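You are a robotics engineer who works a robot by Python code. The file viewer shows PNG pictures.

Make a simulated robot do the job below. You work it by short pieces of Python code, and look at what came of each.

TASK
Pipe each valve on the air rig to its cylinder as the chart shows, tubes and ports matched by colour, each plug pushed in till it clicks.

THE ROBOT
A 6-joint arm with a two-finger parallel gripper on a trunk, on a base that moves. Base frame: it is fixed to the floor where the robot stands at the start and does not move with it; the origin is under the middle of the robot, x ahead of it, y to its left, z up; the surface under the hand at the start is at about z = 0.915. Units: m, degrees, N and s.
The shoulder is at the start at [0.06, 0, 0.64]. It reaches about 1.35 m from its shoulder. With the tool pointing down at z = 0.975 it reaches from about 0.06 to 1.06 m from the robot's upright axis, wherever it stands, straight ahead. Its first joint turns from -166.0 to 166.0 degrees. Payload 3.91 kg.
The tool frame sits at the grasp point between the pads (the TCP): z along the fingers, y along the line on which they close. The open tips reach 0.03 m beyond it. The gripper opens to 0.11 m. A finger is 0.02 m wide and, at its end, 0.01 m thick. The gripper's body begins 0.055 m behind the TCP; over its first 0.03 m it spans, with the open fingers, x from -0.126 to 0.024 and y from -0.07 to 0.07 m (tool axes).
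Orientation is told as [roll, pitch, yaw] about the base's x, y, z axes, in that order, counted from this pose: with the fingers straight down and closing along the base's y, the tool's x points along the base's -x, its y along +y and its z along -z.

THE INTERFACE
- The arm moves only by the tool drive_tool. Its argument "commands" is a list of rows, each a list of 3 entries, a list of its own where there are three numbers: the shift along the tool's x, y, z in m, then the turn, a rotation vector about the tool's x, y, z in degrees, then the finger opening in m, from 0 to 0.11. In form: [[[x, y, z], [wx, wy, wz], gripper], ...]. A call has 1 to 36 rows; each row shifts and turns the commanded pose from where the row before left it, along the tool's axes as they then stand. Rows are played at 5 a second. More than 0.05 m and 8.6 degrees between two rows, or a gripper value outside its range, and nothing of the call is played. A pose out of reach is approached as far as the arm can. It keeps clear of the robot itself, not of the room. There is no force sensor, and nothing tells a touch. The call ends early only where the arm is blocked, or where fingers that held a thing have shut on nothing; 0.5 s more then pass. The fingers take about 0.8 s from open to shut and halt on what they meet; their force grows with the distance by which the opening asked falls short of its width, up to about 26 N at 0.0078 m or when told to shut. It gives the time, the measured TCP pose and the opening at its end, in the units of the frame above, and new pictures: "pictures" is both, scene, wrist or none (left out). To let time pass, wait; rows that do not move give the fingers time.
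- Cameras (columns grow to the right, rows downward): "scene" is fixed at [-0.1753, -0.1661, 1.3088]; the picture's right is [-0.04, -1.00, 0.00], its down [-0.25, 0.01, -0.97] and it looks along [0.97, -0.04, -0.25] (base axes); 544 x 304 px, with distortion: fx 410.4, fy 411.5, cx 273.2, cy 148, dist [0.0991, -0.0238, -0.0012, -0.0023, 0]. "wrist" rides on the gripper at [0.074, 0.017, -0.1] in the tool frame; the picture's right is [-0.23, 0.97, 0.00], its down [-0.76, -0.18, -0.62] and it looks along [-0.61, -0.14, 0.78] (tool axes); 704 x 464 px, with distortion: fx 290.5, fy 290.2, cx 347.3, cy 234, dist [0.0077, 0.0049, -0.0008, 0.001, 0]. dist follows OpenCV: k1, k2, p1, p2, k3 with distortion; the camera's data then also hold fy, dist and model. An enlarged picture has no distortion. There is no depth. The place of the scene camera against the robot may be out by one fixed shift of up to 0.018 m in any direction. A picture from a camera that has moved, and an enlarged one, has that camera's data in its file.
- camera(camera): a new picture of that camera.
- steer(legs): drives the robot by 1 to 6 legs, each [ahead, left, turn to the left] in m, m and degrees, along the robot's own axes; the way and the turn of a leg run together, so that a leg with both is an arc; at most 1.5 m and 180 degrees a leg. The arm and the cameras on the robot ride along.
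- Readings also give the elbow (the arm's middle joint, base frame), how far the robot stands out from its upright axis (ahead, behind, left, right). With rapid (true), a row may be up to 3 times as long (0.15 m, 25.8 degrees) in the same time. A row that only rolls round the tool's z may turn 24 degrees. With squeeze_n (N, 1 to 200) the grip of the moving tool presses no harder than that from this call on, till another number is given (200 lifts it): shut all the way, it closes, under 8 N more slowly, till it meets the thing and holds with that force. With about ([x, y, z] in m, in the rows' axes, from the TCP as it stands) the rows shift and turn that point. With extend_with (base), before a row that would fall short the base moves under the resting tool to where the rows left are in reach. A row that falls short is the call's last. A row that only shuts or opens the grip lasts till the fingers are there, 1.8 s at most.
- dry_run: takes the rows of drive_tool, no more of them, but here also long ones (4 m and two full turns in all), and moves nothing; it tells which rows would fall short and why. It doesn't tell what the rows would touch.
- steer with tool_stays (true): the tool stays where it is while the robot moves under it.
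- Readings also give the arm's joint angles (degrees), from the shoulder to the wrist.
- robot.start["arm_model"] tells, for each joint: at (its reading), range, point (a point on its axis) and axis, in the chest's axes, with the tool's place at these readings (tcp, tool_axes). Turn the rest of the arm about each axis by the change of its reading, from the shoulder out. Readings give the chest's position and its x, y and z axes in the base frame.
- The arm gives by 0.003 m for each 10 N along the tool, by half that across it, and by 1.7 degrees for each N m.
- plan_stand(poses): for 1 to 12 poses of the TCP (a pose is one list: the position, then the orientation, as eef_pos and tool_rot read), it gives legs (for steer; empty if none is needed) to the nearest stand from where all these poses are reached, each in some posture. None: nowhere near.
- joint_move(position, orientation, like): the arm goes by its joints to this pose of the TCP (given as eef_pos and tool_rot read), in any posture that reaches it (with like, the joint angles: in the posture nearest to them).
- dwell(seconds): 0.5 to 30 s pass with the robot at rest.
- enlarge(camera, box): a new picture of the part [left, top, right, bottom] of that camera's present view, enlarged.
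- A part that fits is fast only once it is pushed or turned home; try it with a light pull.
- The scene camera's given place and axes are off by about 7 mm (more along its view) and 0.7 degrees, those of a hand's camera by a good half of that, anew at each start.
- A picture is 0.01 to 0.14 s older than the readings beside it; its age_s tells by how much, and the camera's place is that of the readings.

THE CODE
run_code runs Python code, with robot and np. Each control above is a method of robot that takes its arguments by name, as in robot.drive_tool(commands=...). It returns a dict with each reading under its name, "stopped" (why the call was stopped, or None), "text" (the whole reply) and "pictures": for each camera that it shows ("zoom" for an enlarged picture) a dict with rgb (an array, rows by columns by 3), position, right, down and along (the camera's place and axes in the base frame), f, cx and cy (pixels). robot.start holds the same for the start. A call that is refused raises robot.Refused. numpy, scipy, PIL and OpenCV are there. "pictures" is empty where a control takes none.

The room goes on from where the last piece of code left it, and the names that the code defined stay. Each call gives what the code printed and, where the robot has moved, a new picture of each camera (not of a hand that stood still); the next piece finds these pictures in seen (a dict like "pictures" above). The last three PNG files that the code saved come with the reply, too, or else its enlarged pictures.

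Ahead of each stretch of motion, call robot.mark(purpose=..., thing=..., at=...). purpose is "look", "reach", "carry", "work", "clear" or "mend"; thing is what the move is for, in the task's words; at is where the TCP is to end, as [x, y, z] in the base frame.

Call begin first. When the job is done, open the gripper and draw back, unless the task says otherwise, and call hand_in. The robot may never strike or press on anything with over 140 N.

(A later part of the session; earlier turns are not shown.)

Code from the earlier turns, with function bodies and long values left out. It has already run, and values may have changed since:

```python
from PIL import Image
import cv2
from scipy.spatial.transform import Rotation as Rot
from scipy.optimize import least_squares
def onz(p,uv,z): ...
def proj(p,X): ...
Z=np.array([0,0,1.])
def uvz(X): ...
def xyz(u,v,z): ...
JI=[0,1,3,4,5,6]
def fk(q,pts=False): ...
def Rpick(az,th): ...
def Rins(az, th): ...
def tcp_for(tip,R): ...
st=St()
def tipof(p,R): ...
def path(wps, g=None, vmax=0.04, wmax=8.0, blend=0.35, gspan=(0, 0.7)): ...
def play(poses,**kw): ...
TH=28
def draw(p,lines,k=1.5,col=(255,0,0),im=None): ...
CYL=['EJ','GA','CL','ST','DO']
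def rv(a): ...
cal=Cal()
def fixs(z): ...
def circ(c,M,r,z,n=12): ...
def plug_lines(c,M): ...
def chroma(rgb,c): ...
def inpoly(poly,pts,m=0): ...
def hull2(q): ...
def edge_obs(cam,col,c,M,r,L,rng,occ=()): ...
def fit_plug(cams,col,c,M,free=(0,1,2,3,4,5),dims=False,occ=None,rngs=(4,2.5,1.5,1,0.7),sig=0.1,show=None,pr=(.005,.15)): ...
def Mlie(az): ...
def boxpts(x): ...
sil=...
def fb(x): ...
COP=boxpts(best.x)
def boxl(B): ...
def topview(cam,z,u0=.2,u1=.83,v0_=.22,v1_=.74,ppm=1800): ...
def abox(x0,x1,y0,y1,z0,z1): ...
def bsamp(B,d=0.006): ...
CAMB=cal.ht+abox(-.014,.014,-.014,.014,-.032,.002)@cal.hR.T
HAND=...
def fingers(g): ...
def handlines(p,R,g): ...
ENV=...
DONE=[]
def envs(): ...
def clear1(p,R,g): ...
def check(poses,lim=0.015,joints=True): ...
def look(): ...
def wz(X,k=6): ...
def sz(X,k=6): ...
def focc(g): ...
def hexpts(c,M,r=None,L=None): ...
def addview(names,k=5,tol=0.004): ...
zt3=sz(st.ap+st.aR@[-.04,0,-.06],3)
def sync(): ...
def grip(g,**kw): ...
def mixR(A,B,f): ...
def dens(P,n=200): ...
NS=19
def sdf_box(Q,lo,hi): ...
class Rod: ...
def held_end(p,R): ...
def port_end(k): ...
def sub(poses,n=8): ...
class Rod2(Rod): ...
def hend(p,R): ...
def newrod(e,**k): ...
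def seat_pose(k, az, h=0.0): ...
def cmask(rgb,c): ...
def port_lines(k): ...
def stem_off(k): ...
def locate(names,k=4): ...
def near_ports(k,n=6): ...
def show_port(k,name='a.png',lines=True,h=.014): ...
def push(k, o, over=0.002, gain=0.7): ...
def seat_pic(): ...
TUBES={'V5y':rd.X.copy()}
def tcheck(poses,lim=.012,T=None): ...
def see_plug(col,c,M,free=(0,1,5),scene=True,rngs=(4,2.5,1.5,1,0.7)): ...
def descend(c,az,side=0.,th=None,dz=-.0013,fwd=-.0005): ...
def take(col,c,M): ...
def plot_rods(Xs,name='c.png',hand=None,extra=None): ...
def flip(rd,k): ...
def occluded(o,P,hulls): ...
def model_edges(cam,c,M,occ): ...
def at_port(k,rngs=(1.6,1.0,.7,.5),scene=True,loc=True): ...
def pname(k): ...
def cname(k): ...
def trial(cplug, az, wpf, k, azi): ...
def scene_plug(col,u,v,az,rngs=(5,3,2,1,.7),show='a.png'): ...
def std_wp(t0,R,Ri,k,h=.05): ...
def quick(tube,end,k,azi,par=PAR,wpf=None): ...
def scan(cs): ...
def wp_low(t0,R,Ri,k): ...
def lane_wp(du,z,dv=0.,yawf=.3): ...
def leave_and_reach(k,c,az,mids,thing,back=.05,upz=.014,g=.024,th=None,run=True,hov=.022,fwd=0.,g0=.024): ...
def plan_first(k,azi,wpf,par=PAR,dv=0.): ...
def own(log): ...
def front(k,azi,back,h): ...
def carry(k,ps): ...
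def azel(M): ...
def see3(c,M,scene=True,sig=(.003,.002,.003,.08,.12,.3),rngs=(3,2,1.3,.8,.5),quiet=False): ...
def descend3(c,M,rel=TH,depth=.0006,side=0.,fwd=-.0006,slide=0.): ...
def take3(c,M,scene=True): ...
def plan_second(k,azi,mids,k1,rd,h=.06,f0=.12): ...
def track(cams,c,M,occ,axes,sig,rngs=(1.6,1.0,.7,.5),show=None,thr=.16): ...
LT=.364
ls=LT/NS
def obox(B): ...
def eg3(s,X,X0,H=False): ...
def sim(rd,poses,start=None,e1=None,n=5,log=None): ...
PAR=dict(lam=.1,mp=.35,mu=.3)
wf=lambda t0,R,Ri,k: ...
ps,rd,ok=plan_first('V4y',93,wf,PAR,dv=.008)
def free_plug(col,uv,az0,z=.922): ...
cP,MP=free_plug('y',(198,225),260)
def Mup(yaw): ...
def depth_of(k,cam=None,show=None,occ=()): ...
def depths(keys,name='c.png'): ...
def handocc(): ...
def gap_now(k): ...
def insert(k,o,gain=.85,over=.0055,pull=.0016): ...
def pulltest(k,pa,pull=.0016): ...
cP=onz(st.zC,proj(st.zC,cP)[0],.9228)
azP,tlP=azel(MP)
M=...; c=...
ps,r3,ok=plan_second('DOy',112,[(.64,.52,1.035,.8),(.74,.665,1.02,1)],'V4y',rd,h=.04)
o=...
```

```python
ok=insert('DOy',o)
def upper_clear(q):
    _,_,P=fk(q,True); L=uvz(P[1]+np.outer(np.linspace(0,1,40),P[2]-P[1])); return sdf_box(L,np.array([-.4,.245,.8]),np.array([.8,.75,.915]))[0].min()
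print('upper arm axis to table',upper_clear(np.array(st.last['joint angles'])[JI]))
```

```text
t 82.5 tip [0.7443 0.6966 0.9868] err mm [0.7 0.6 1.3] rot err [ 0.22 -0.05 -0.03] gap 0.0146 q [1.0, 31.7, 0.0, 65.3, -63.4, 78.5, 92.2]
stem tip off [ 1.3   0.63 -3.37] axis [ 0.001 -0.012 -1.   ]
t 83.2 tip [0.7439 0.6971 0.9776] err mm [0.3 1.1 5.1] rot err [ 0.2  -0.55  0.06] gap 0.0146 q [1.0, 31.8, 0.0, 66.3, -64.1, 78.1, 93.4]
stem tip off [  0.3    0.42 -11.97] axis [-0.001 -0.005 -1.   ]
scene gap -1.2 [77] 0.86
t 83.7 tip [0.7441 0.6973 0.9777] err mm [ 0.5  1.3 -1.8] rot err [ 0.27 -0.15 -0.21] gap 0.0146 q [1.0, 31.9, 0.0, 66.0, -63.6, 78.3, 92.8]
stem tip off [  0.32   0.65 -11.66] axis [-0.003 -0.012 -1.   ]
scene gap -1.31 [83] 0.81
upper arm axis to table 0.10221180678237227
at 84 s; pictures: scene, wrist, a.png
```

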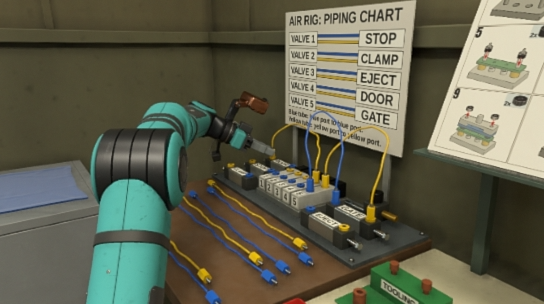

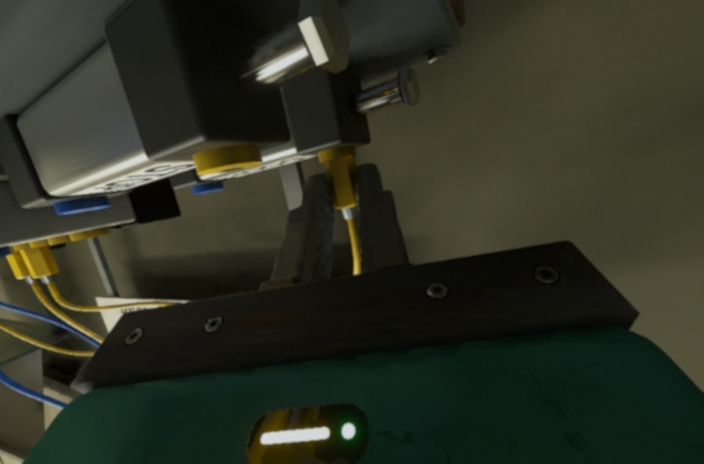

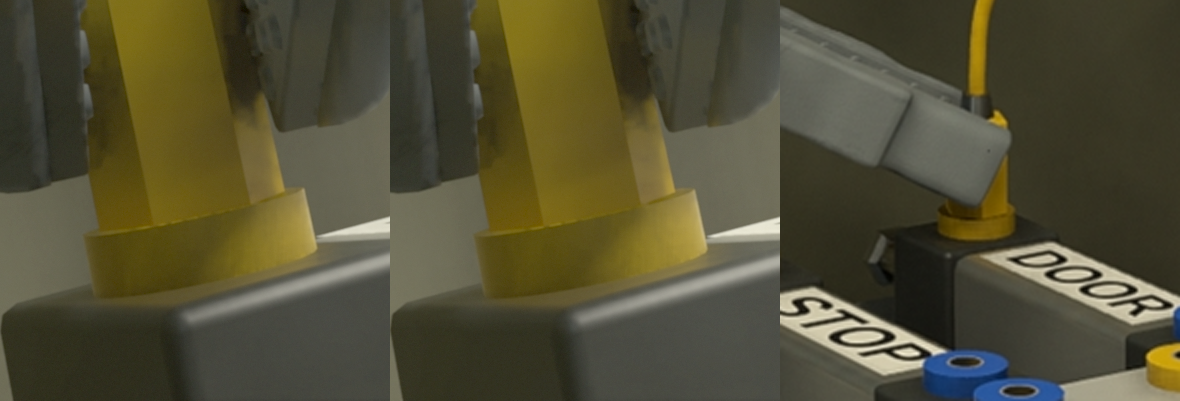

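```python
DONE.append('DOy'); TUBES['DOy']=r3.X.copy()
for z in (1.08,1.13):
    rd_,s_=quick('Y5',1,'V3y',108,PAR,lambda t0,R,Ri,k: lane_wp(.05,z,0,.45)(t0,R,Ri,k)+[(xyz(.55,.54,1.04),Ri)]); print(z,s_)
cP=xyz(.744,.301,.922); MP=Mlie(5)
if leave_and_reach('DOy',cP,5,[(.76,.52,1.02,.2)],'plug of a yellow tube',back=.04,upz=.025):
    c,M,az=see_plug('y',cP,MP,scene=False,rngs=(6,4,2.5,1.5,1,.7))
```

```text
1.08 Y5 F->V3y: (0.389,0.346) az 254 moved 68 clr 48
1.13 Y5 F->V3y: (0.412,0.337) az 258 moved 81 clr 60
rows 17 near: {'fing/portDOy': (10.5, 0), 'fing/plugDOy': (1.3, 0)}
 q min [ -7.   5.  64. -64.  51.  92.] max [  1.  32.  98.  11.  91. 156.] step [2. 2. 5. 6. 7. 5.]
tubes: {}
at grip {('copper', 'table'): 18.6, ('fing', 'table'): 1.0}
t 84.4 tip [0.743  0.698  0.9791] err mm [-1.   1.   0.8] rot err [-0.28  0.22  0.08] gap 0.0236 q [1.1, 31.6, 0.0, 66.1, -63.5, 77.9, 92.7]
t 88.2 tip [0.7441 0.3023 0.9423] err mm [ 0.1  1.3 -0.4] rot err [ 0.39  0.4  -0.18] gap 0.0236 q [-6.1, 4.1, 0.0, 98.6, 12.2, 50.8, 154.8]
wrist [0.7421 0.3005 0.922 ] az 9.9 [58] 0.44 1.0
tip now [0.7433 0.3023 0.9426]
at 88 s; pictures: scene, wrist, a.png
```

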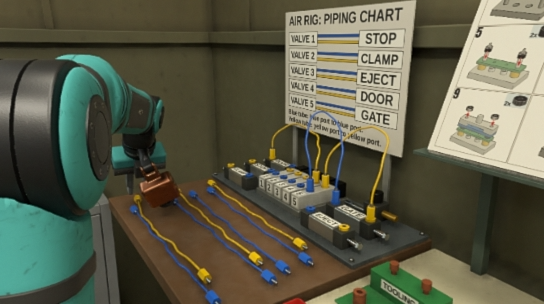

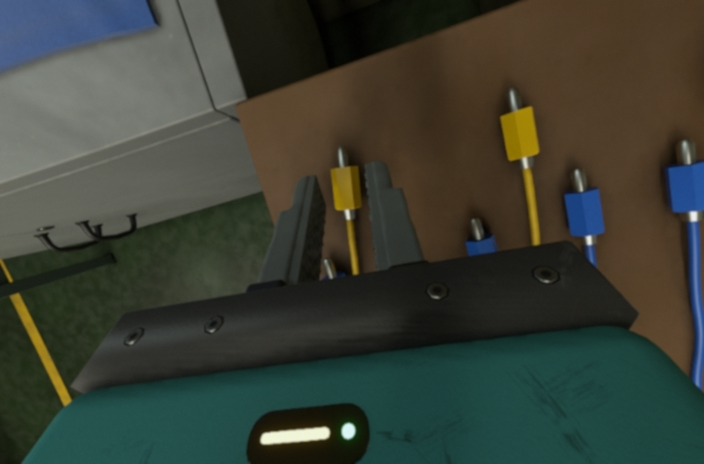

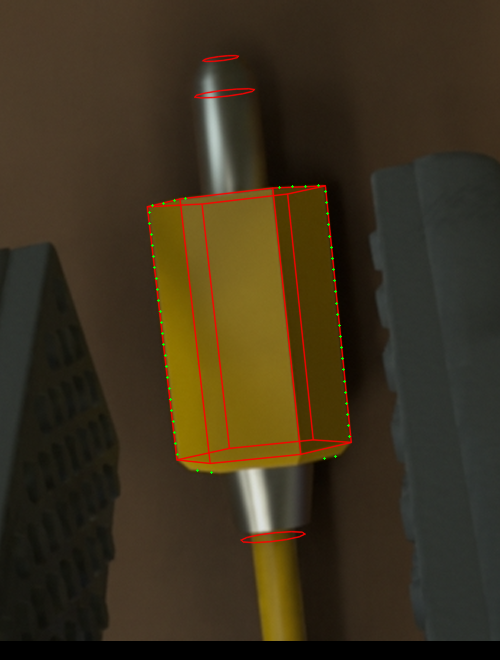

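```python
r=descend(c,az,dz=-.0009,fwd=-.0008); ok=take('y',c,M)
def plan_first(k,azi,wpf,far,par=PAR):
    sync(); t0=tipof(st.cp,st.cR); Ri=seat_pose(k,azi)[1]
    ps=path(wpf(t0,st.cR,Ri,k)+[seat_pose(k,azi,.018)]); ps=[(p,R,0.) for p,R,g in ps]; pg=[(p,R,.0145) for p,R,g in ps]+[(tcp_for(*seat_pose(k,azi,-.001)),Ri,.0145)]
    ok=check(pg,.01); tcheck(pg); log=[]
    e=hend(st.cp,st.cR); d=np.r_[far,0]-e[0][0]*[1,1,0]; d/=np.linalg.norm(d)
    rd=Rod2(e[0][0]+np.outer(np.r_[0,.031+ls*np.arange(NS+1),.062+LT],d),**par); rd.fn=rd.w.copy(); rd.step2(e); rd.step2(e)
    rd=sim(rd,ps+[pg[-1]]*2,log=log,n=4)
    print([tuple(l[2][0].tolist())+l[2][1:3] for l in log[2::3]]); c_,a,_,_=rd.plug(); print('END',rd.plug())
    Rn=Rpick(a,TH); print({k_:round(float(v)*1000,1) for k_,v in clear1(tcp_for(xyz(*c_)-Z*.0013,Rn),Rn,.024).items() if v<.045 and k_[1] not in('table','plate')})
    own(log)
    return ps,rd,ok
if ok:
    wf=lambda t0,R,Ri,k: lane_wp(.05,1.13,.015,.5)(t0,R,Ri,k)+[(xyz(.545,.54,1.04),Ri)]
    ps,rd,ok=plan_first('V3y',106,wf,(.34,.298))
```

```text
rows 3 near: {'fing/table': (1.4, 2)}
t 89.3 tip [0.7414 0.2994 0.9231] err mm [ 0.1 -1.   2. ] rot err [-0.09 -0.4  -0.02] gap 0.0236 q [-7.2, 4.1, 0.0, 100.6, 8.1, 48.4, 162.7]
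plug in tool [ 0.4743  0.3087 31.422 ] axis [ 0.8865 -0.0001  0.4627] [58] 1.0 tip [0.7402 0.2994 0.923 ]
t 90.4 tip [0.7414 0.2991 0.9226] err mm [ 0.2 -1.2  1.5] rot err [ 0.06 -0.5  -0.11] gap 0.0145 q [-7.3, 4.1, 0.0, 100.6, 8.1, 48.4, 162.8]
rows 23 near: {'fing/plugV4y': (9.4, 22), 'fing/valves': (8.6, 22), 'fing/vports': (2.6, 22)}
 q min [-18.   4.  63. -68.  48.  94.] max [  8.  21. 101.   8. 122. 163.] step [ 3.  3.  6.  6. 10.  7.]
tubes: {}
[(0.343, 0.298, 0.922, 179, 0), (0.358, 0.298, 0.922, 182, 0), (0.389, 0.3, 0.925, 184, -15), (0.411, 0.304, 0.928, 196, -29), (0.406, 0.312, 0.924, 241, -12), (0.402, 0.313, 0.922, 262, -2), (0.407, 0.322, 0.923, 254, -4), (0.41, 0.335, 0.922, 258, 0)]
END (array([0.41 , 0.335, 0.922]), 258, 0, 36)
{}
own tube near {'body': [21, 22, 23, 24]}
at 90 s; pictures: scene, wrist, a.png
```

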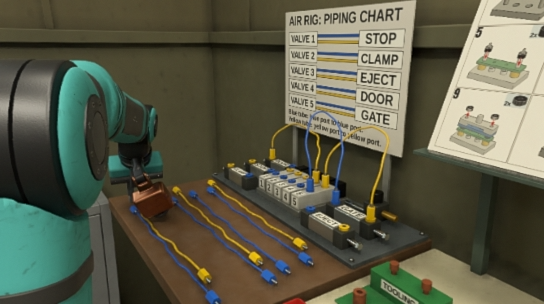

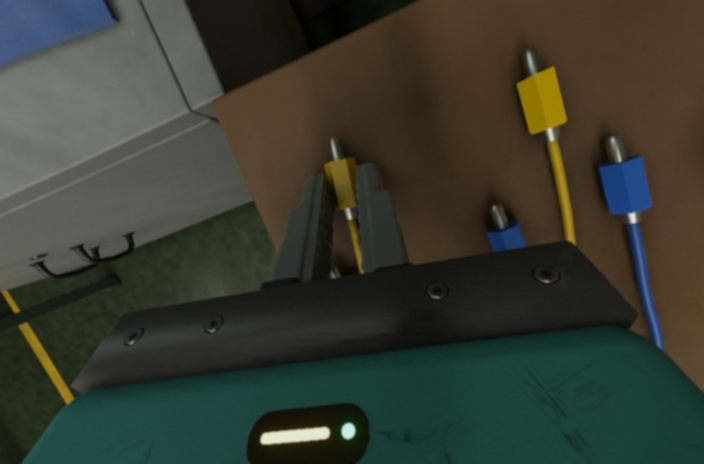

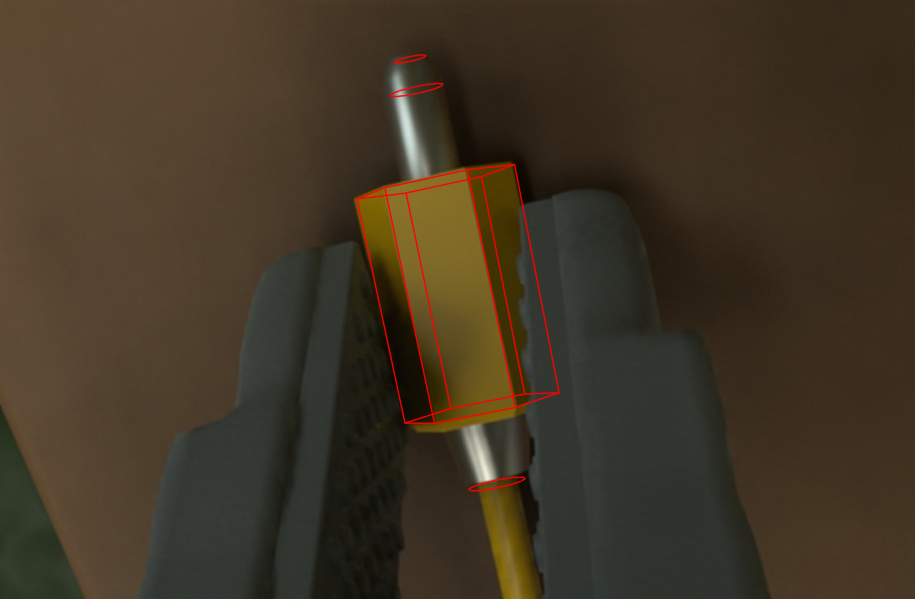

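```python
def apexF(u,v,z,f=.6):
    return lambda t0,R,Ri,k:[(t0+Z*.05,mixR(R,Ri,.08)),(xyz(u,v,z),mixR(R,Ri,f))]
wf=lambda t0,R,Ri,k: apexF(.70,.32,1.125,.62)(t0,R,Ri,k)+[(xyz(.545,.54,1.04),Ri)]
ps,rd,ok=plan_first('V3y',108,wf,(.34,.298))
if ok: o=carry('V3y',ps)
```

```text
rows 21 near: {'fing/plugV4y': (9.4, 20), 'fing/valves': (8.6, 20), 'fing/vports': (2.6, 20)}
 q min [-16.   4.  71. -67.  48.  95.] max [  8.  13. 101.   8.  98. 163.] step [3. 1. 5. 5. 8. 6.]
tubes: {}
[(0.349, 0.298, 0.922, 180, 0), (0.367, 0.299, 0.922, 186, 0), (0.397, 0.305, 0.925, 191, -18), (0.395, 0.311, 0.924, 223, -10), (0.39, 0.314, 0.923, 251, -4), (0.39, 0.315, 0.922, 253, -3), (0.398, 0.339, 0.922, 255, 0)]
END (array([0.398, 0.339, 0.922]), 256, 0, 36)
{}
own tube near {}
t 95.4 tip [0.5125 0.6426 1.0109] err mm [-2.  -0.5  1.5] rot err [-0.04  0.04  0.56] gap 0.0145 q [7.8, 7.6, 0.0, 97.7, -66.3, 65.2, 95.8]
located by ['V2y', 'V3y', 'V2b', 'V3b', 'V4b', 'V1y', 'V1b'] shift [-0.86 -0.97 -0.92] [-0.14 -0.    0.02] max res 4.9
in-hand change mm [ 0.08 -1.03  0.19] deg [1.3 0.3 1.1] [135, 70] 0.92
stem tip off [-2.03 -2.83  6.77] axis [ 0.02  -0.015 -1.   ]
at 96 s; pictures: scene, wrist, b.png, a.png
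```

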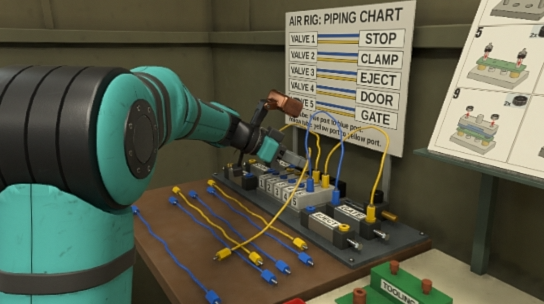

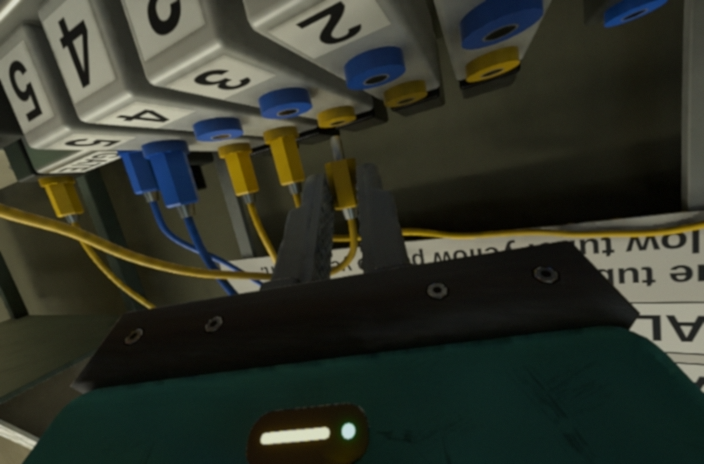

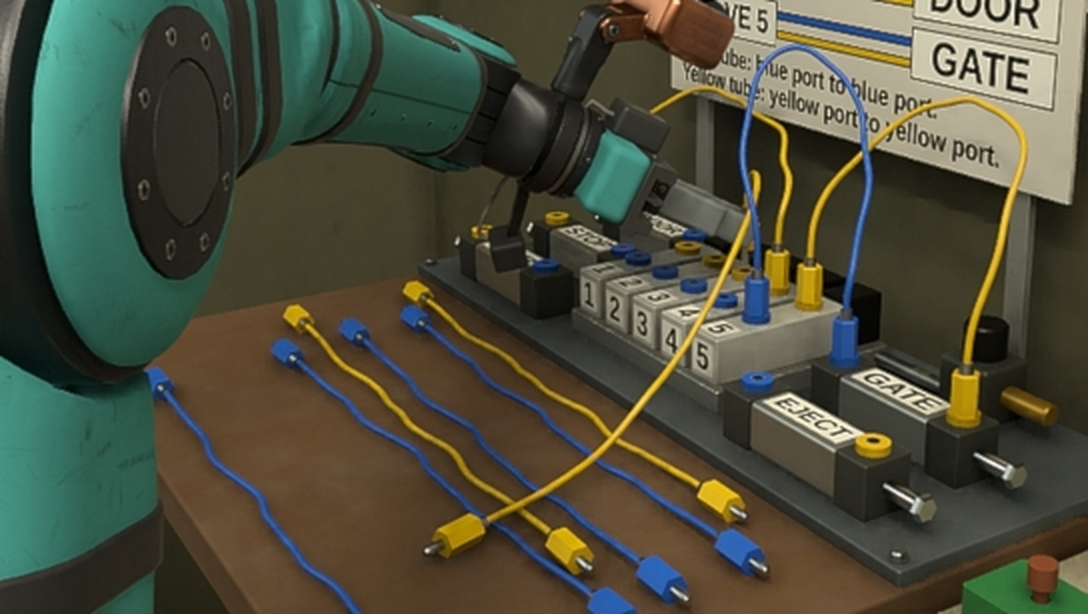

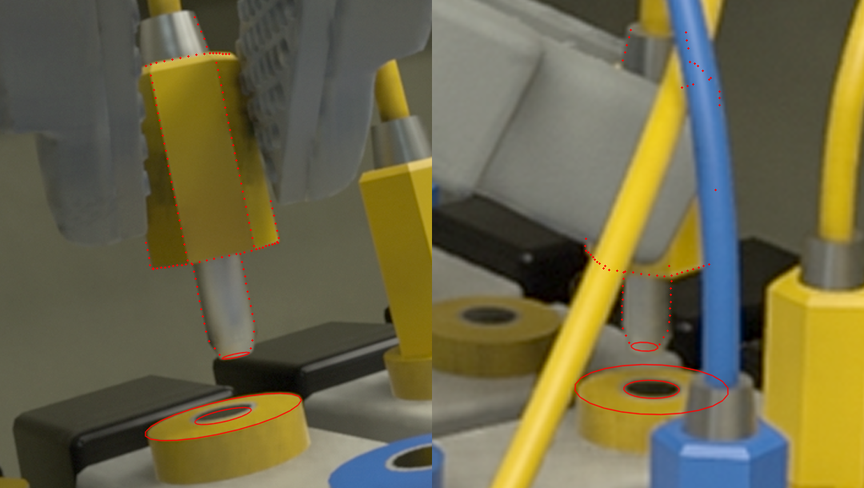

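```python
o=at_port('V3y'); ok=insert('V3y',o,gain=.85)
cP,MP=free_plug('y',(223,254),250)
```

```text
located by ['V2y', 'V3y', 'V2b', 'V3b', 'V4b', 'V1y', 'V1b'] shift [-0.94 -0.76 -1.09] [-0.   -0.05  0.01] max res 1.0
in-hand change mm [ 0.07 -0.76 -0.04] deg [-0.2  0.1  0.3] [134, 76] 0.91
stem tip off [-1.58 -3.46  6.36] axis [ 0.022 -0.013 -1.   ]
t 97.4 tip [0.5147 0.6459 0.9995] err mm [1.2 1.6 0.5] rot err [ 0.01 -0.18 -0.18] gap 0.0145 q [7.6, 8.3, 0.0, 98.4, -68.0, 65.3, 96.9]
stem tip off [ 1.15  0.69 -3.91] axis [ 0.001  0.    -1.   ]
t 98.2 tip [0.5145 0.6444 0.9906] err mm [1.  0.1 4.6] rot err [ 0.05 -0.68  0.05] gap 0.0145 q [7.5, 8.5, 0.0, 99.3, -69.2, 65.0, 98.6]
stem tip off [  0.56  -0.42 -12.87] axis [ 0.001  0.01  -1.   ]
scene gap 0.06 [70] 0.71
t 98.9 tip [0.5146 0.6447 0.9908] err mm [ 1.   0.4 -2.3] rot err [ 0.11  0.02 -0.18] gap 0.0145 q [7.6, 8.5, 0.0, 98.9, -68.1, 65.1, 97.6]
stem tip off [  0.63  -0.01 -12.52] axis [ 0.001 -0.005 -1.   ]
scene gap 0.62 [71] 0.73
free plug [0.385  0.3548 0.922 ] [255.6   0.4] roll -0.3 [179] 0.99
at 99 s; pictures: scene, wrist, a.png, c.png, b.png
```

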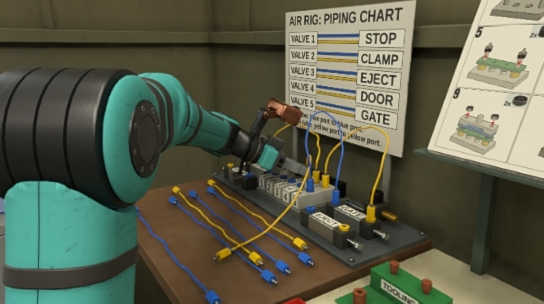

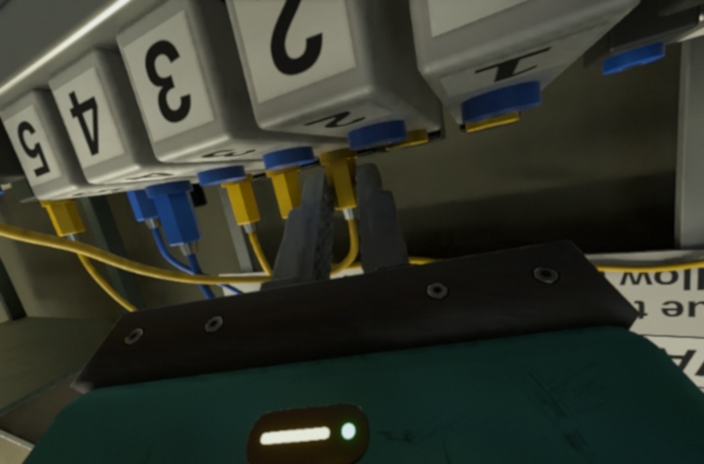

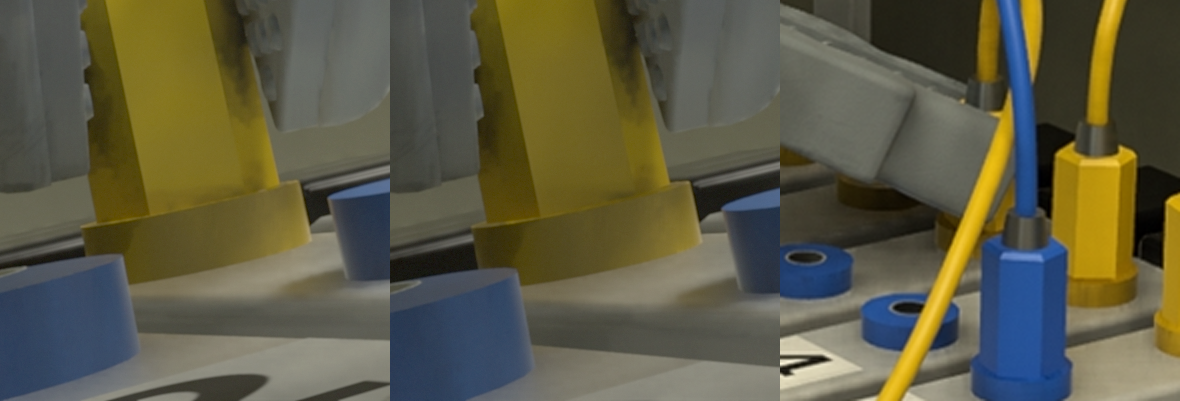

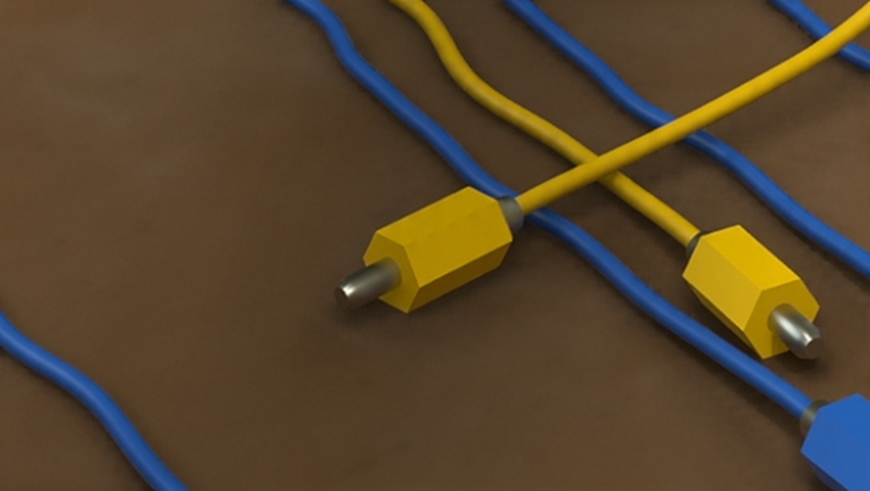

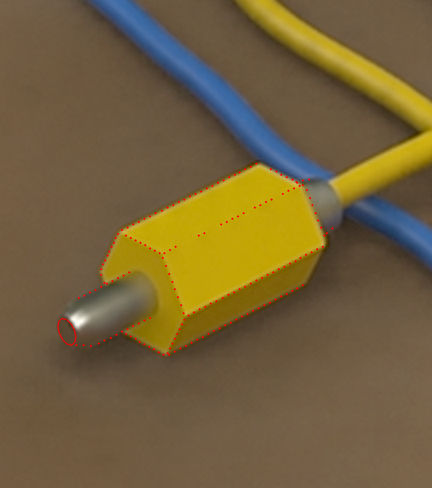

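```python
DONE.append('V3y'); TUBES['cur']=rd.X.copy(); azP,tlP=azel(MP)
if leave_and_reach('V3y',cP,azP,[(.51,.50,1.045,.15),(.43,.39,1.03,.65)],'other plug of the yellow tube',back=.045,upz=.02,g0=.023):
    c,M=see3(cP,MP)
```

```text
rows 16 near: {'fing/valves': (12.8, 0), 'fing/vports': (6.8, 0), 'fing/plugV4y': (8.4, 0), 'fing/plugV3y': (1.1, 0)}
 q min [  0.  -6.  98. -68.  65.  25.] max [ 20.   8. 106.  12. 102.  98.] step [2. 2. 2. 8. 4. 7.]
tubes: {'copper/cur': [(14, 6), (15, -1)]}
at grip {('copper', 'table'): 18.6, ('copper', 'plate'): 16.4, ('fing', 'table'): 1.0}
t 99.5 tip [0.5138 0.6457 0.992 ] err mm [-0.7  0.9  1. ] rot err [ 0.09 -0.05  0.01] gap 0.0225 q [7.6, 8.5, 0.0, 98.8, -68.0, 65.1, 97.4]
t 103.2 tip [0.3842 0.3573 0.9438] err mm [-0.8  2.5  1.1] rot err [-0.    0.   -0.18] gap 0.0225 q [19.7, -2.8, 0.0, 106.1, 11.8, 102.0, 25.0]
plug [0.3857 0.3552 0.9216] az,tilt [255.4   0.3] roll -0.5 [159, 185] 0.99 | in tool [-8.9  1.5 50.2] [0.881 0.001 0.474]
at 103 s; pictures: scene, wrist, a.png
```

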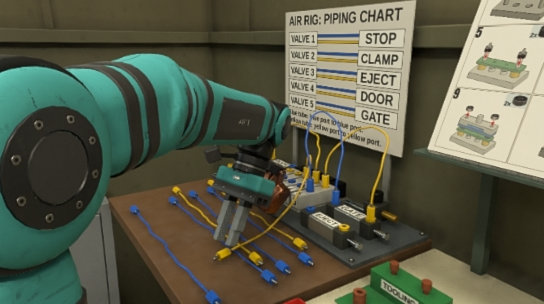

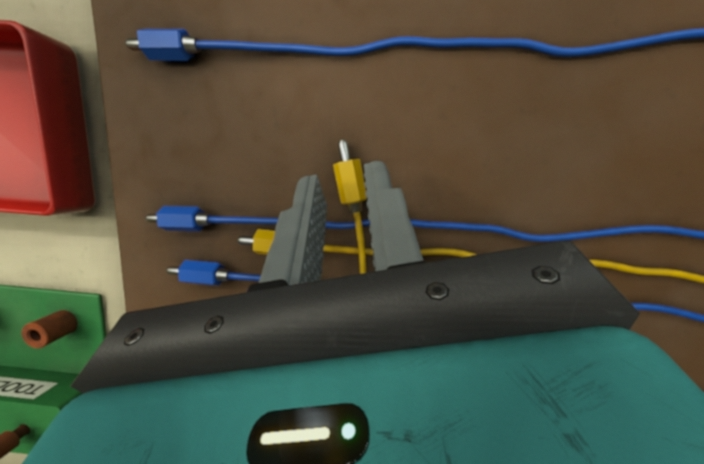

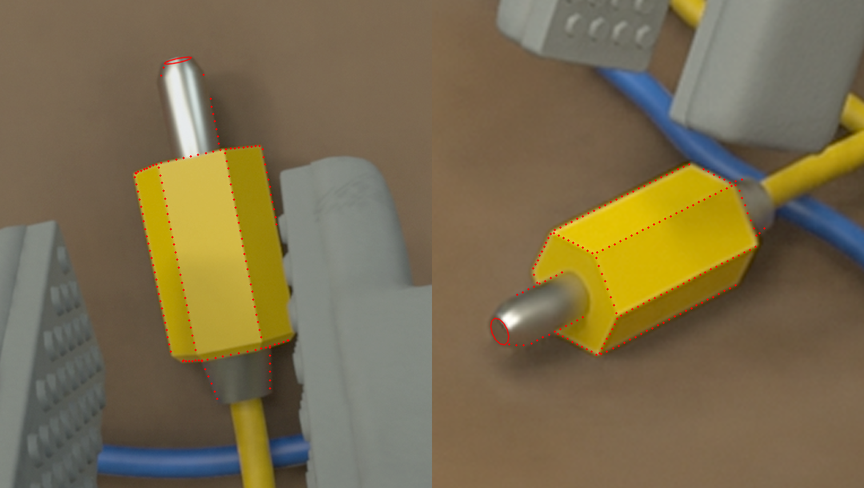

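```python
r=descend3(c,M,depth=.0007,fwd=-.001); ok=take3(c,M)
if ok:
    TUBES.pop('cur'); ps,r3,ok=plan_second('EJy',92,[(.32,.48,1.03,.85),(.29,.54,1.015,1)],'V3y',rd,h=.04)
```

```text
rows 3 near: {'fing/table': (1.3, 2)}
t 104.2 tip [0.3861 0.3553 0.9206] err mm [ 0.2 -0.8 -0.3] rot err [ 0.16  0.1  -0.12] gap 0.0225 q [19.5, -2.4, 0.0, 108.1, 11.7, 99.6, 24.8]
plug [0.386  0.3547 0.9214] az,tilt [254.9   0.2] roll 0.1 [177, 129] 0.99 | in tool [ 0.8 -0.2 30. ] [ 0.883 -0.007  0.47 ]
t 104.7 tip [0.3862 0.355  0.9205] err mm [ 0.2 -1.1 -0.4] rot err [0.32 0.2  0.15] gap 0.0148 q [19.4, -2.5, 0.0, 108.1, 11.7, 99.5, 25.0]
plug [0.3857 0.3537 0.9216] az,tilt [255.   -0.1] roll -0.9 [127, 91] 0.92 | in tool [ 1.4 -0.  29.6] [ 0.885 -0.009  0.466]
rows 15 near: {'fing/table': (7.8, 0), 'fing/EJ': (7.5, 14), 'fing/portEJy': (2.0, 14)}
 q min [ 15. -20. 107. -69.  37.  25.] max [ 22.  -2. 127.  12. 100.  85.] step [ 3.  2.  3. 11.  6.  9.]
tubes: {}
own tube near {'copper': [0, 1]}
max span 0.307 start 0.311 twist -66
at 105 s; pictures: scene, wrist, a.png, c.png
```

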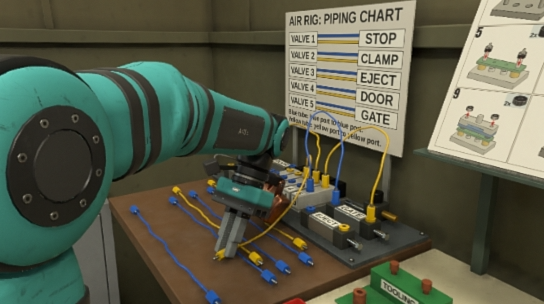

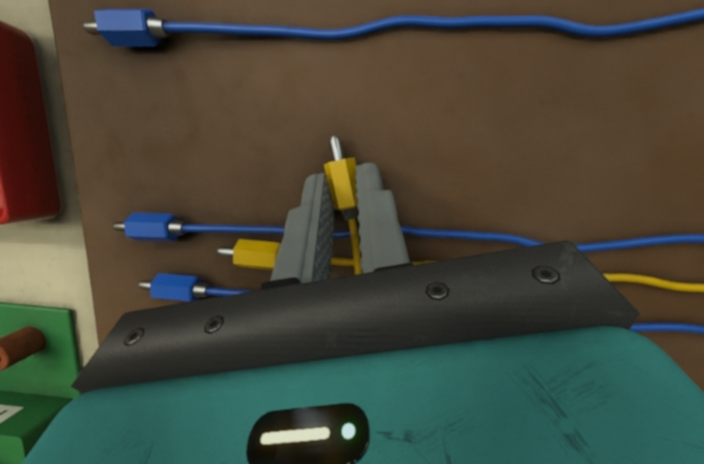

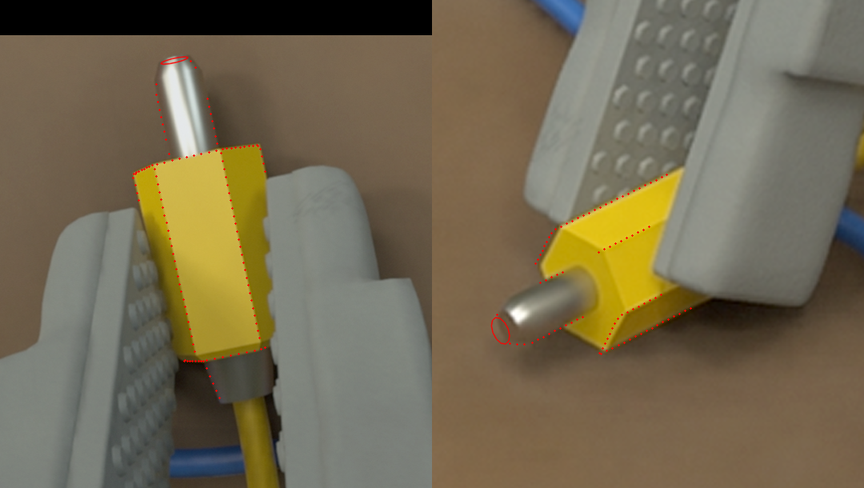

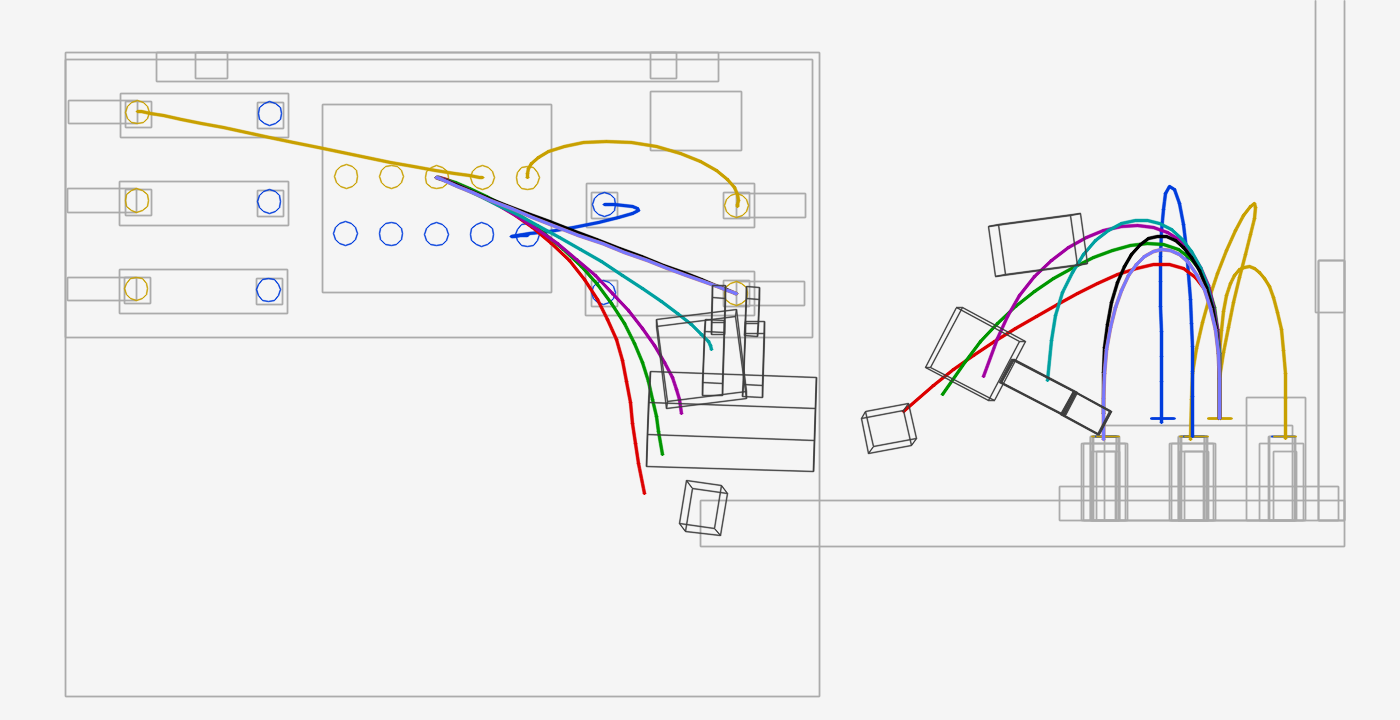

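```python
o=carry('EJy',ps)
```

```text
t 108.0 tip [0.2834 0.5522 0.9932] err mm [-0.8 -3.3 -2.1] rot err [ 0.13 -0.    0.28] gap 0.0148 q [22.4, -18.6, 0.0, 125.0, -65.6, 37.8, 81.3]
located by ['EJb'] shift [-0.48  0.37  0.52] [-0.01 -0.02 -0.03] max res 0.1
in-hand change mm [ 0.31 -0.55 -0.02] deg [ 1.8  0.1 -1.9] [133, 65] 0.98
stem tip off [-1.29 -3.99  5.59] axis [-0.005 -0.032 -0.999]
at 108 s; pictures: scene, wrist, b.png, a.png
```

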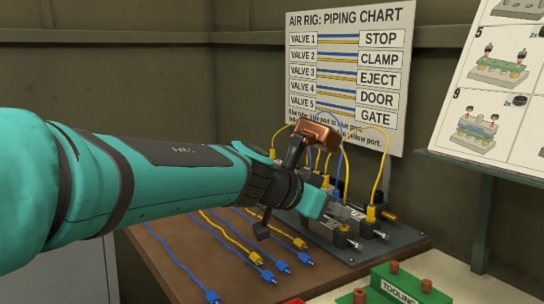

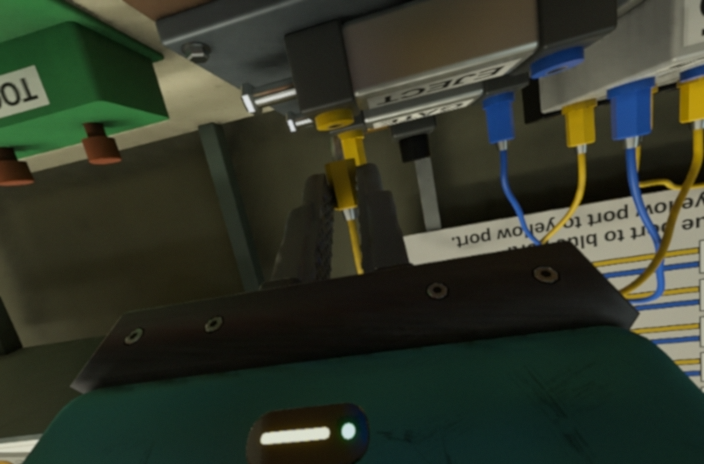

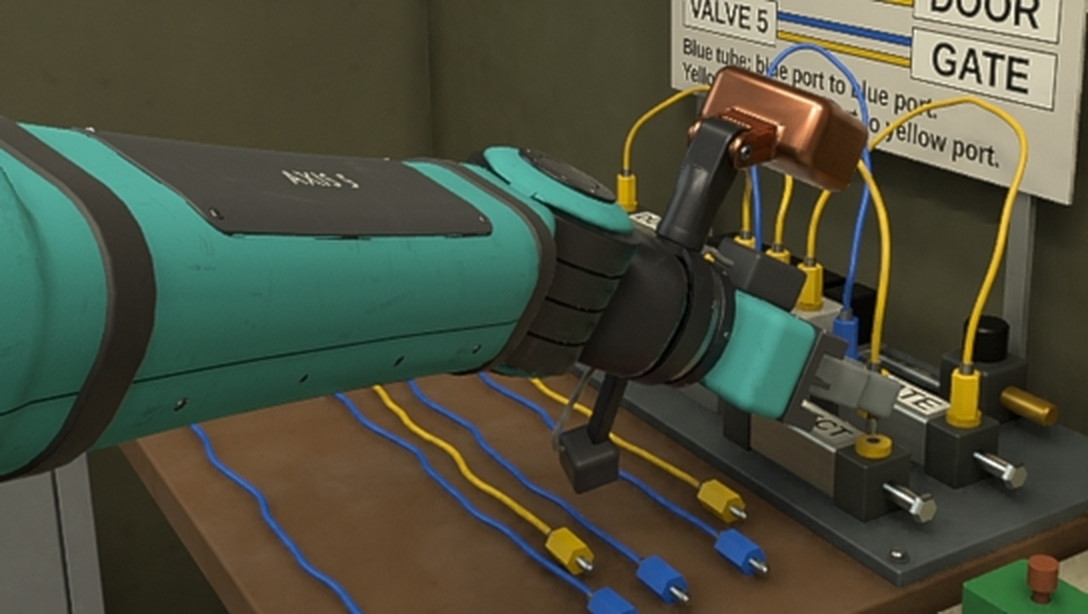

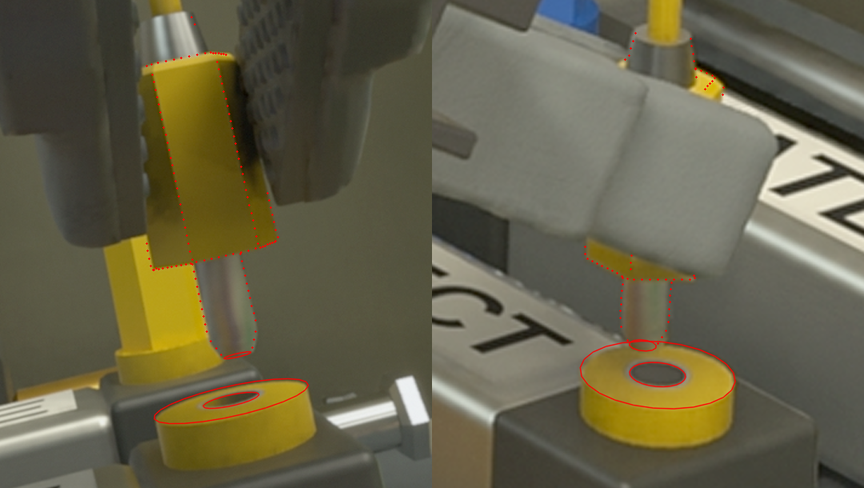

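```python
def centre(k,o):
    sync(); d=-xyz(o[0],o[1],0)/1000*.9-Z*(o[2]/1000-.0025)
    ax=st.cR@st.hM[:,2]; w=np.cross(ax,-Z); R=rv(w*(.8 if np.linalg.norm(w)>.02 else 0))@st.cR; tl=st.hc+st.hM[:,2]*.024
    play([(st.cp+st.cR@tl-R@tl+d,R,0.)]); return at_port(k,rngs=(1,.7,.5))
def seat(k,o):
    if np.hypot(*o[:2])>2.8: o=centre(k,o)
    return insert(k,o,gain=.75) if np.hypot(*o[:2])<=2.8 else False
ok=seat('EJy',o)
cP,MP,azP=scene_plug('b',.277,.285,180,show='b.png')
```

```text
t 108.7 tip [0.2849 0.5557 0.993 ] err mm [ 1.2 -0.   1.1] rot err [-0.06  0.08  0.07] gap 0.0148 q [22.2, -18.3, 0.0, 125.7, -69.2, 37.3, 85.0]
no ports seen
in-hand change mm [-0.11  0.29  0.03] deg [-0.   0.2  0.6] [133, 63] 0.97
stem tip off [ 0.61 -0.33  3.31] axis [ 0.003 -0.007 -1.   ]
t 109.7 tip [0.2841 0.5558 0.9855] err mm [0.1 0.  0.6] rot err [ 0.11 -0.08  0.05] gap 0.0148 q [22.4, -18.1, 0.0, 126.2, -70.3, 36.9, 86.2]
stem tip off [ 0.03 -0.37 -2.98] axis [ 0.002 -0.003 -1.   ]
t 110.5 tip [0.2845 0.556  0.9773] err mm [0.5 0.3 5.4] rot err [ 0.11 -0.58  0.04] gap 0.0148 q [22.3, -17.8, 0.0, 127.3, -72.7, 36.6, 89.0]
stem tip off [  0.64   0.44 -12.32] axis [ 0.001  0.004 -1.   ]
scene gap -0.37 [63] 0.97
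t 111.0 tip [0.2846 0.5579 0.9765] err mm [ 0.6  2.1 -2.5] rot err [ 0.24  0.32 -0.08] gap 0.0148 q [22.3, -17.8, 0.0, 126.8, -70.7, 36.8, 86.9]
stem tip off [  0.23   1.42 -12.8 ] axis [ 0.    -0.012 -1.   ]
scene gap -0.27 [63] 0.97
scene plug [0.2763 0.2836 0.922 ] az 179.2 [45] 0.22 1.0
at 111 s; pictures: scene, wrist, a.png, b.png
```

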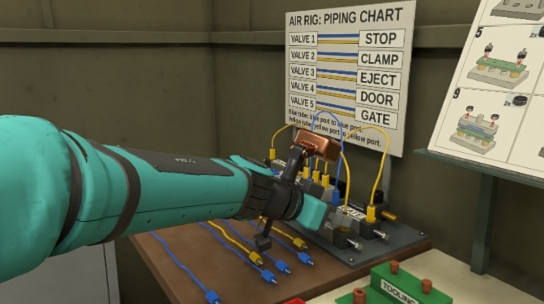

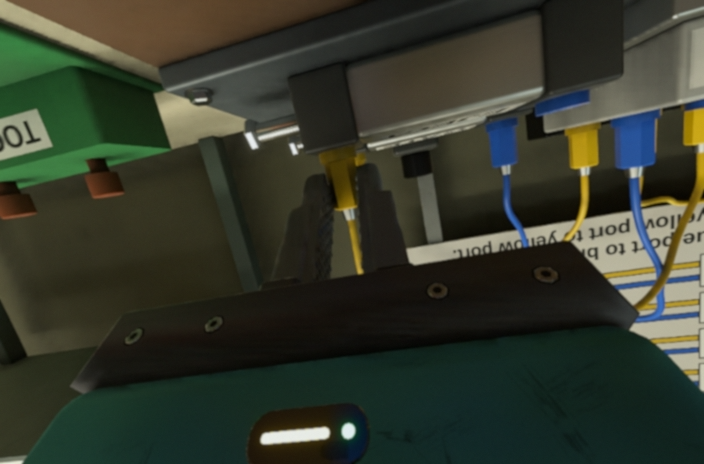

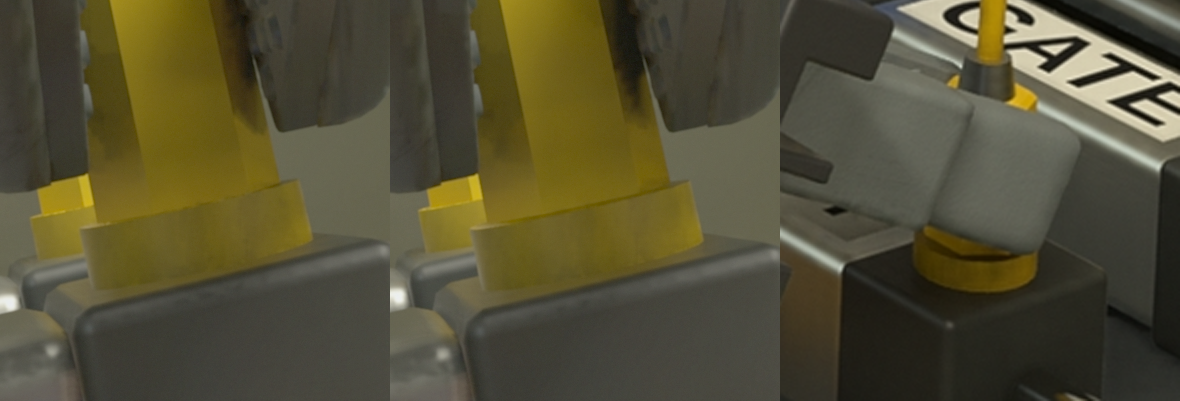

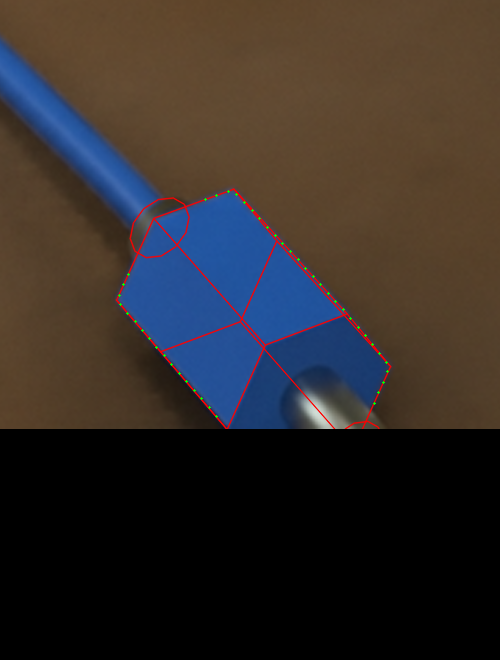

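```python
DONE.append('EJy'); TUBES['EJy']=r3.X.copy()
look(); zq=sz(st.ap+st.aR@cal.ht,6); zq['rgb']=(255*(zq['rgb']/255.)**.6).astype(np.uint8)
Image.fromarray(draw(zq,boxl(st.ap+CAMB@st.aR.T),2)).save('a.png')
zq2=sz(st.ap+st.aR@COP.mean(0),5); Image.fromarray(draw(zq2,boxl(st.ap+COP@st.aR.T),2)).save('b.png')
for th in (28,31,33,35):
    out=[]
    for az_ in (80,86,92,98,104,110,120,135):
        Rt=Rins(az_,th); cl=clear1(tcp_for(xyz(*cal.P['DOb'])+Z*.0145,Rt),Rt,.0145); k_=min((k for k in cl if k[0]!='fing'),key=cl.get); out.append('%d:%s/%s %.0f'%(az_,*k_,cl[k_]*1000))
    Rt=Rpick(0,th); print(th,out,'copper over table %.1f'%(1000*clear1(tcp_for(xyz(.68,.28,.9155+.01*np.sin(np.radians(th))),Rt),Rt,.024)[('copper','table')]))
```

```text
28 ['80:cam/portCLb 2', '86:cam/portCLb 2', '92:cam/CL 2', '98:cam/CL 1', '104:cam/CL 1', '110:cam/CL 0', '120:cam/portCLy -5', '135:copper/chart -2'] copper over table 18.1
31 ['80:cam/portCLb 7', '86:cam/portCLb 5', '92:cam/portCLb 5', '98:cam/CL 9', '104:cam/CL 9', '110:cam/portCLy 8', '120:cam/portCLy 2', '135:copper/chart -6'] copper over table 12.1
33 ['80:cam/portCLb 12', '86:cam/portCLb 10', '92:cam/portCLb 10', '98:cam/CL 15', '104:cam/CL 14', '110:cam/portCLy 14', '120:copper/chart 5', '135:copper/chart -9'] copper over table 8.1
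35 ['80:cam/portCLb 17', '86:cam/portCLb 15', '92:cam/portCLb 15', '98:cam/CL 20', '104:copper/chart 18', '110:copper/chart 12', '120:copper/chart 1', '135:copper/chart -10'] copper over table 4.1
at 111 s; pictures: a.png, b.png
```

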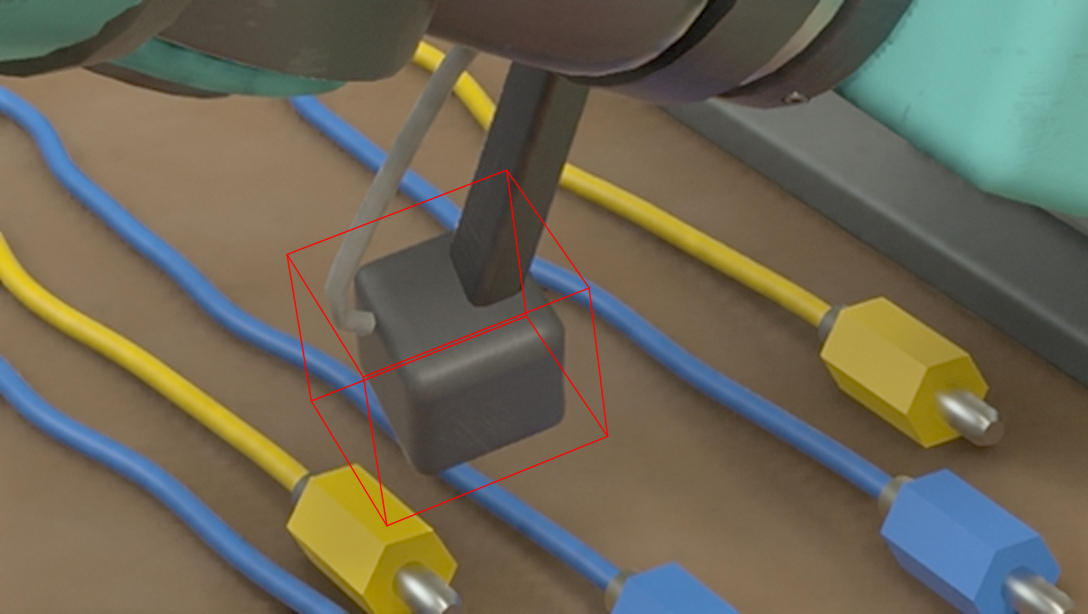

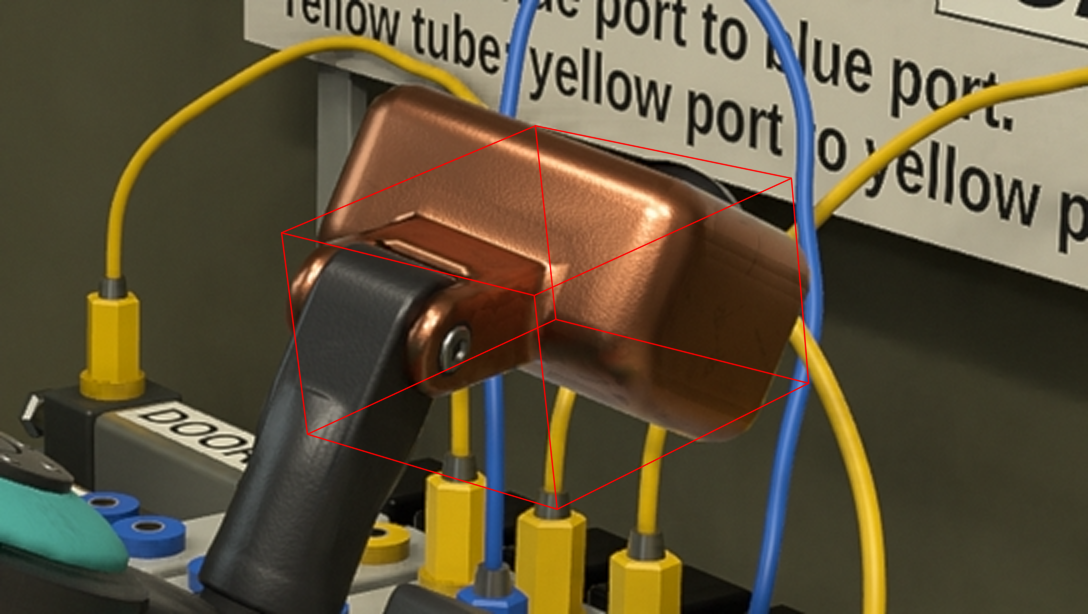

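```python
sil2=[(fixs(cm),cal.TP[i],p_) for cm,i,p_ in sil]+[(fixs(zt3),cal.TP[2],[(562,340),(580,400),(605,458),(630,470),(660,460),(730,432),(765,412),(757,350),(738,290),(710,272),(680,280)]),
 (zq2,(st.ap,st.aR),[(400,86),(375,100),(345,180),(326,232),(470,105),(600,145),(800,250),(809,275),(795,330),(760,410),(730,441),(690,436),(600,402),(525,368)])]
def fb(x):
    res=[(x[6:9]-.022)/.008]
    for cm,(p,R),pts in sil2:
        W_=p+boxpts(x)@R.T; h=hull2(proj(cm,W_)).astype(np.float32); ppm=cm['f']/((W_.mean(0)-cm['position'])@cm['along'])/1000
        res.append([-cv2.pointPolygonTest(h,(a/2,b/2),True)/ppm-5 for a,b in pts])
    return np.concatenate(res)
rng_=np.random.default_rng(0)
best=min([least_squares(fb,np.r_[-.096,.024,-.075,Rot.random(random_state=i).as_rotvec(),.024,.022,.015],x_scale=[.01]*3+[.2]*3+[.01]*3,diff_step=1e-3) for i in range(14)],key=lambda s_:s_.cost)
xb=best.x.copy(); core=boxpts(xb); xb[6:9]=np.abs(xb[6:9])+.005; COP2=boxpts(xb); print(best.cost,best.x,'\n',COP2,'xmin',core[:,0].min()-.005)
for nm,B,r_ in (('old',HAND['copper'],0),('new',core,.005)):
    Rt=Rpick(0,28); Q=uvz(tcp_for(xyz(0,0,.0057),Rt)+B@Rt.T); print(nm,Q.min(0)-r_,Q.max(0)+r_)
Image.fromarray(np.vstack([np.hstack([draw(cm,boxl(p+COP2@R.T),1.2) for cm,(p,R),_ in sil2[a:a+2]]) for a in (0,2)])).save('b.png')
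```

```text
33.59650118305212 [-0.1053  0.0223 -0.0807  0.8868 -1.3446 -0.9397  0.0278  0.0255  0.0133] 
 [[-0.0883  0.0407 -0.1221]
 [-0.1249  0.0412 -0.1207]
 [-0.0859  0.064  -0.0657]
 [-0.1224  0.0645 -0.0643]
 [-0.0882 -0.0199 -0.0971]
 [-0.1247 -0.0194 -0.0957]
 [-0.0858  0.0034 -0.0407]
 [-0.1223  0.0038 -0.0394]] xmin -0.12465573731243168
old [-0.1607 -0.011   0.0186] [-0.1096  0.0604  0.0962]
new [-0.1784 -0.0183  0.0127] [-0.1115  0.0629  0.0954]
at 111 s; pictures: b.png
```

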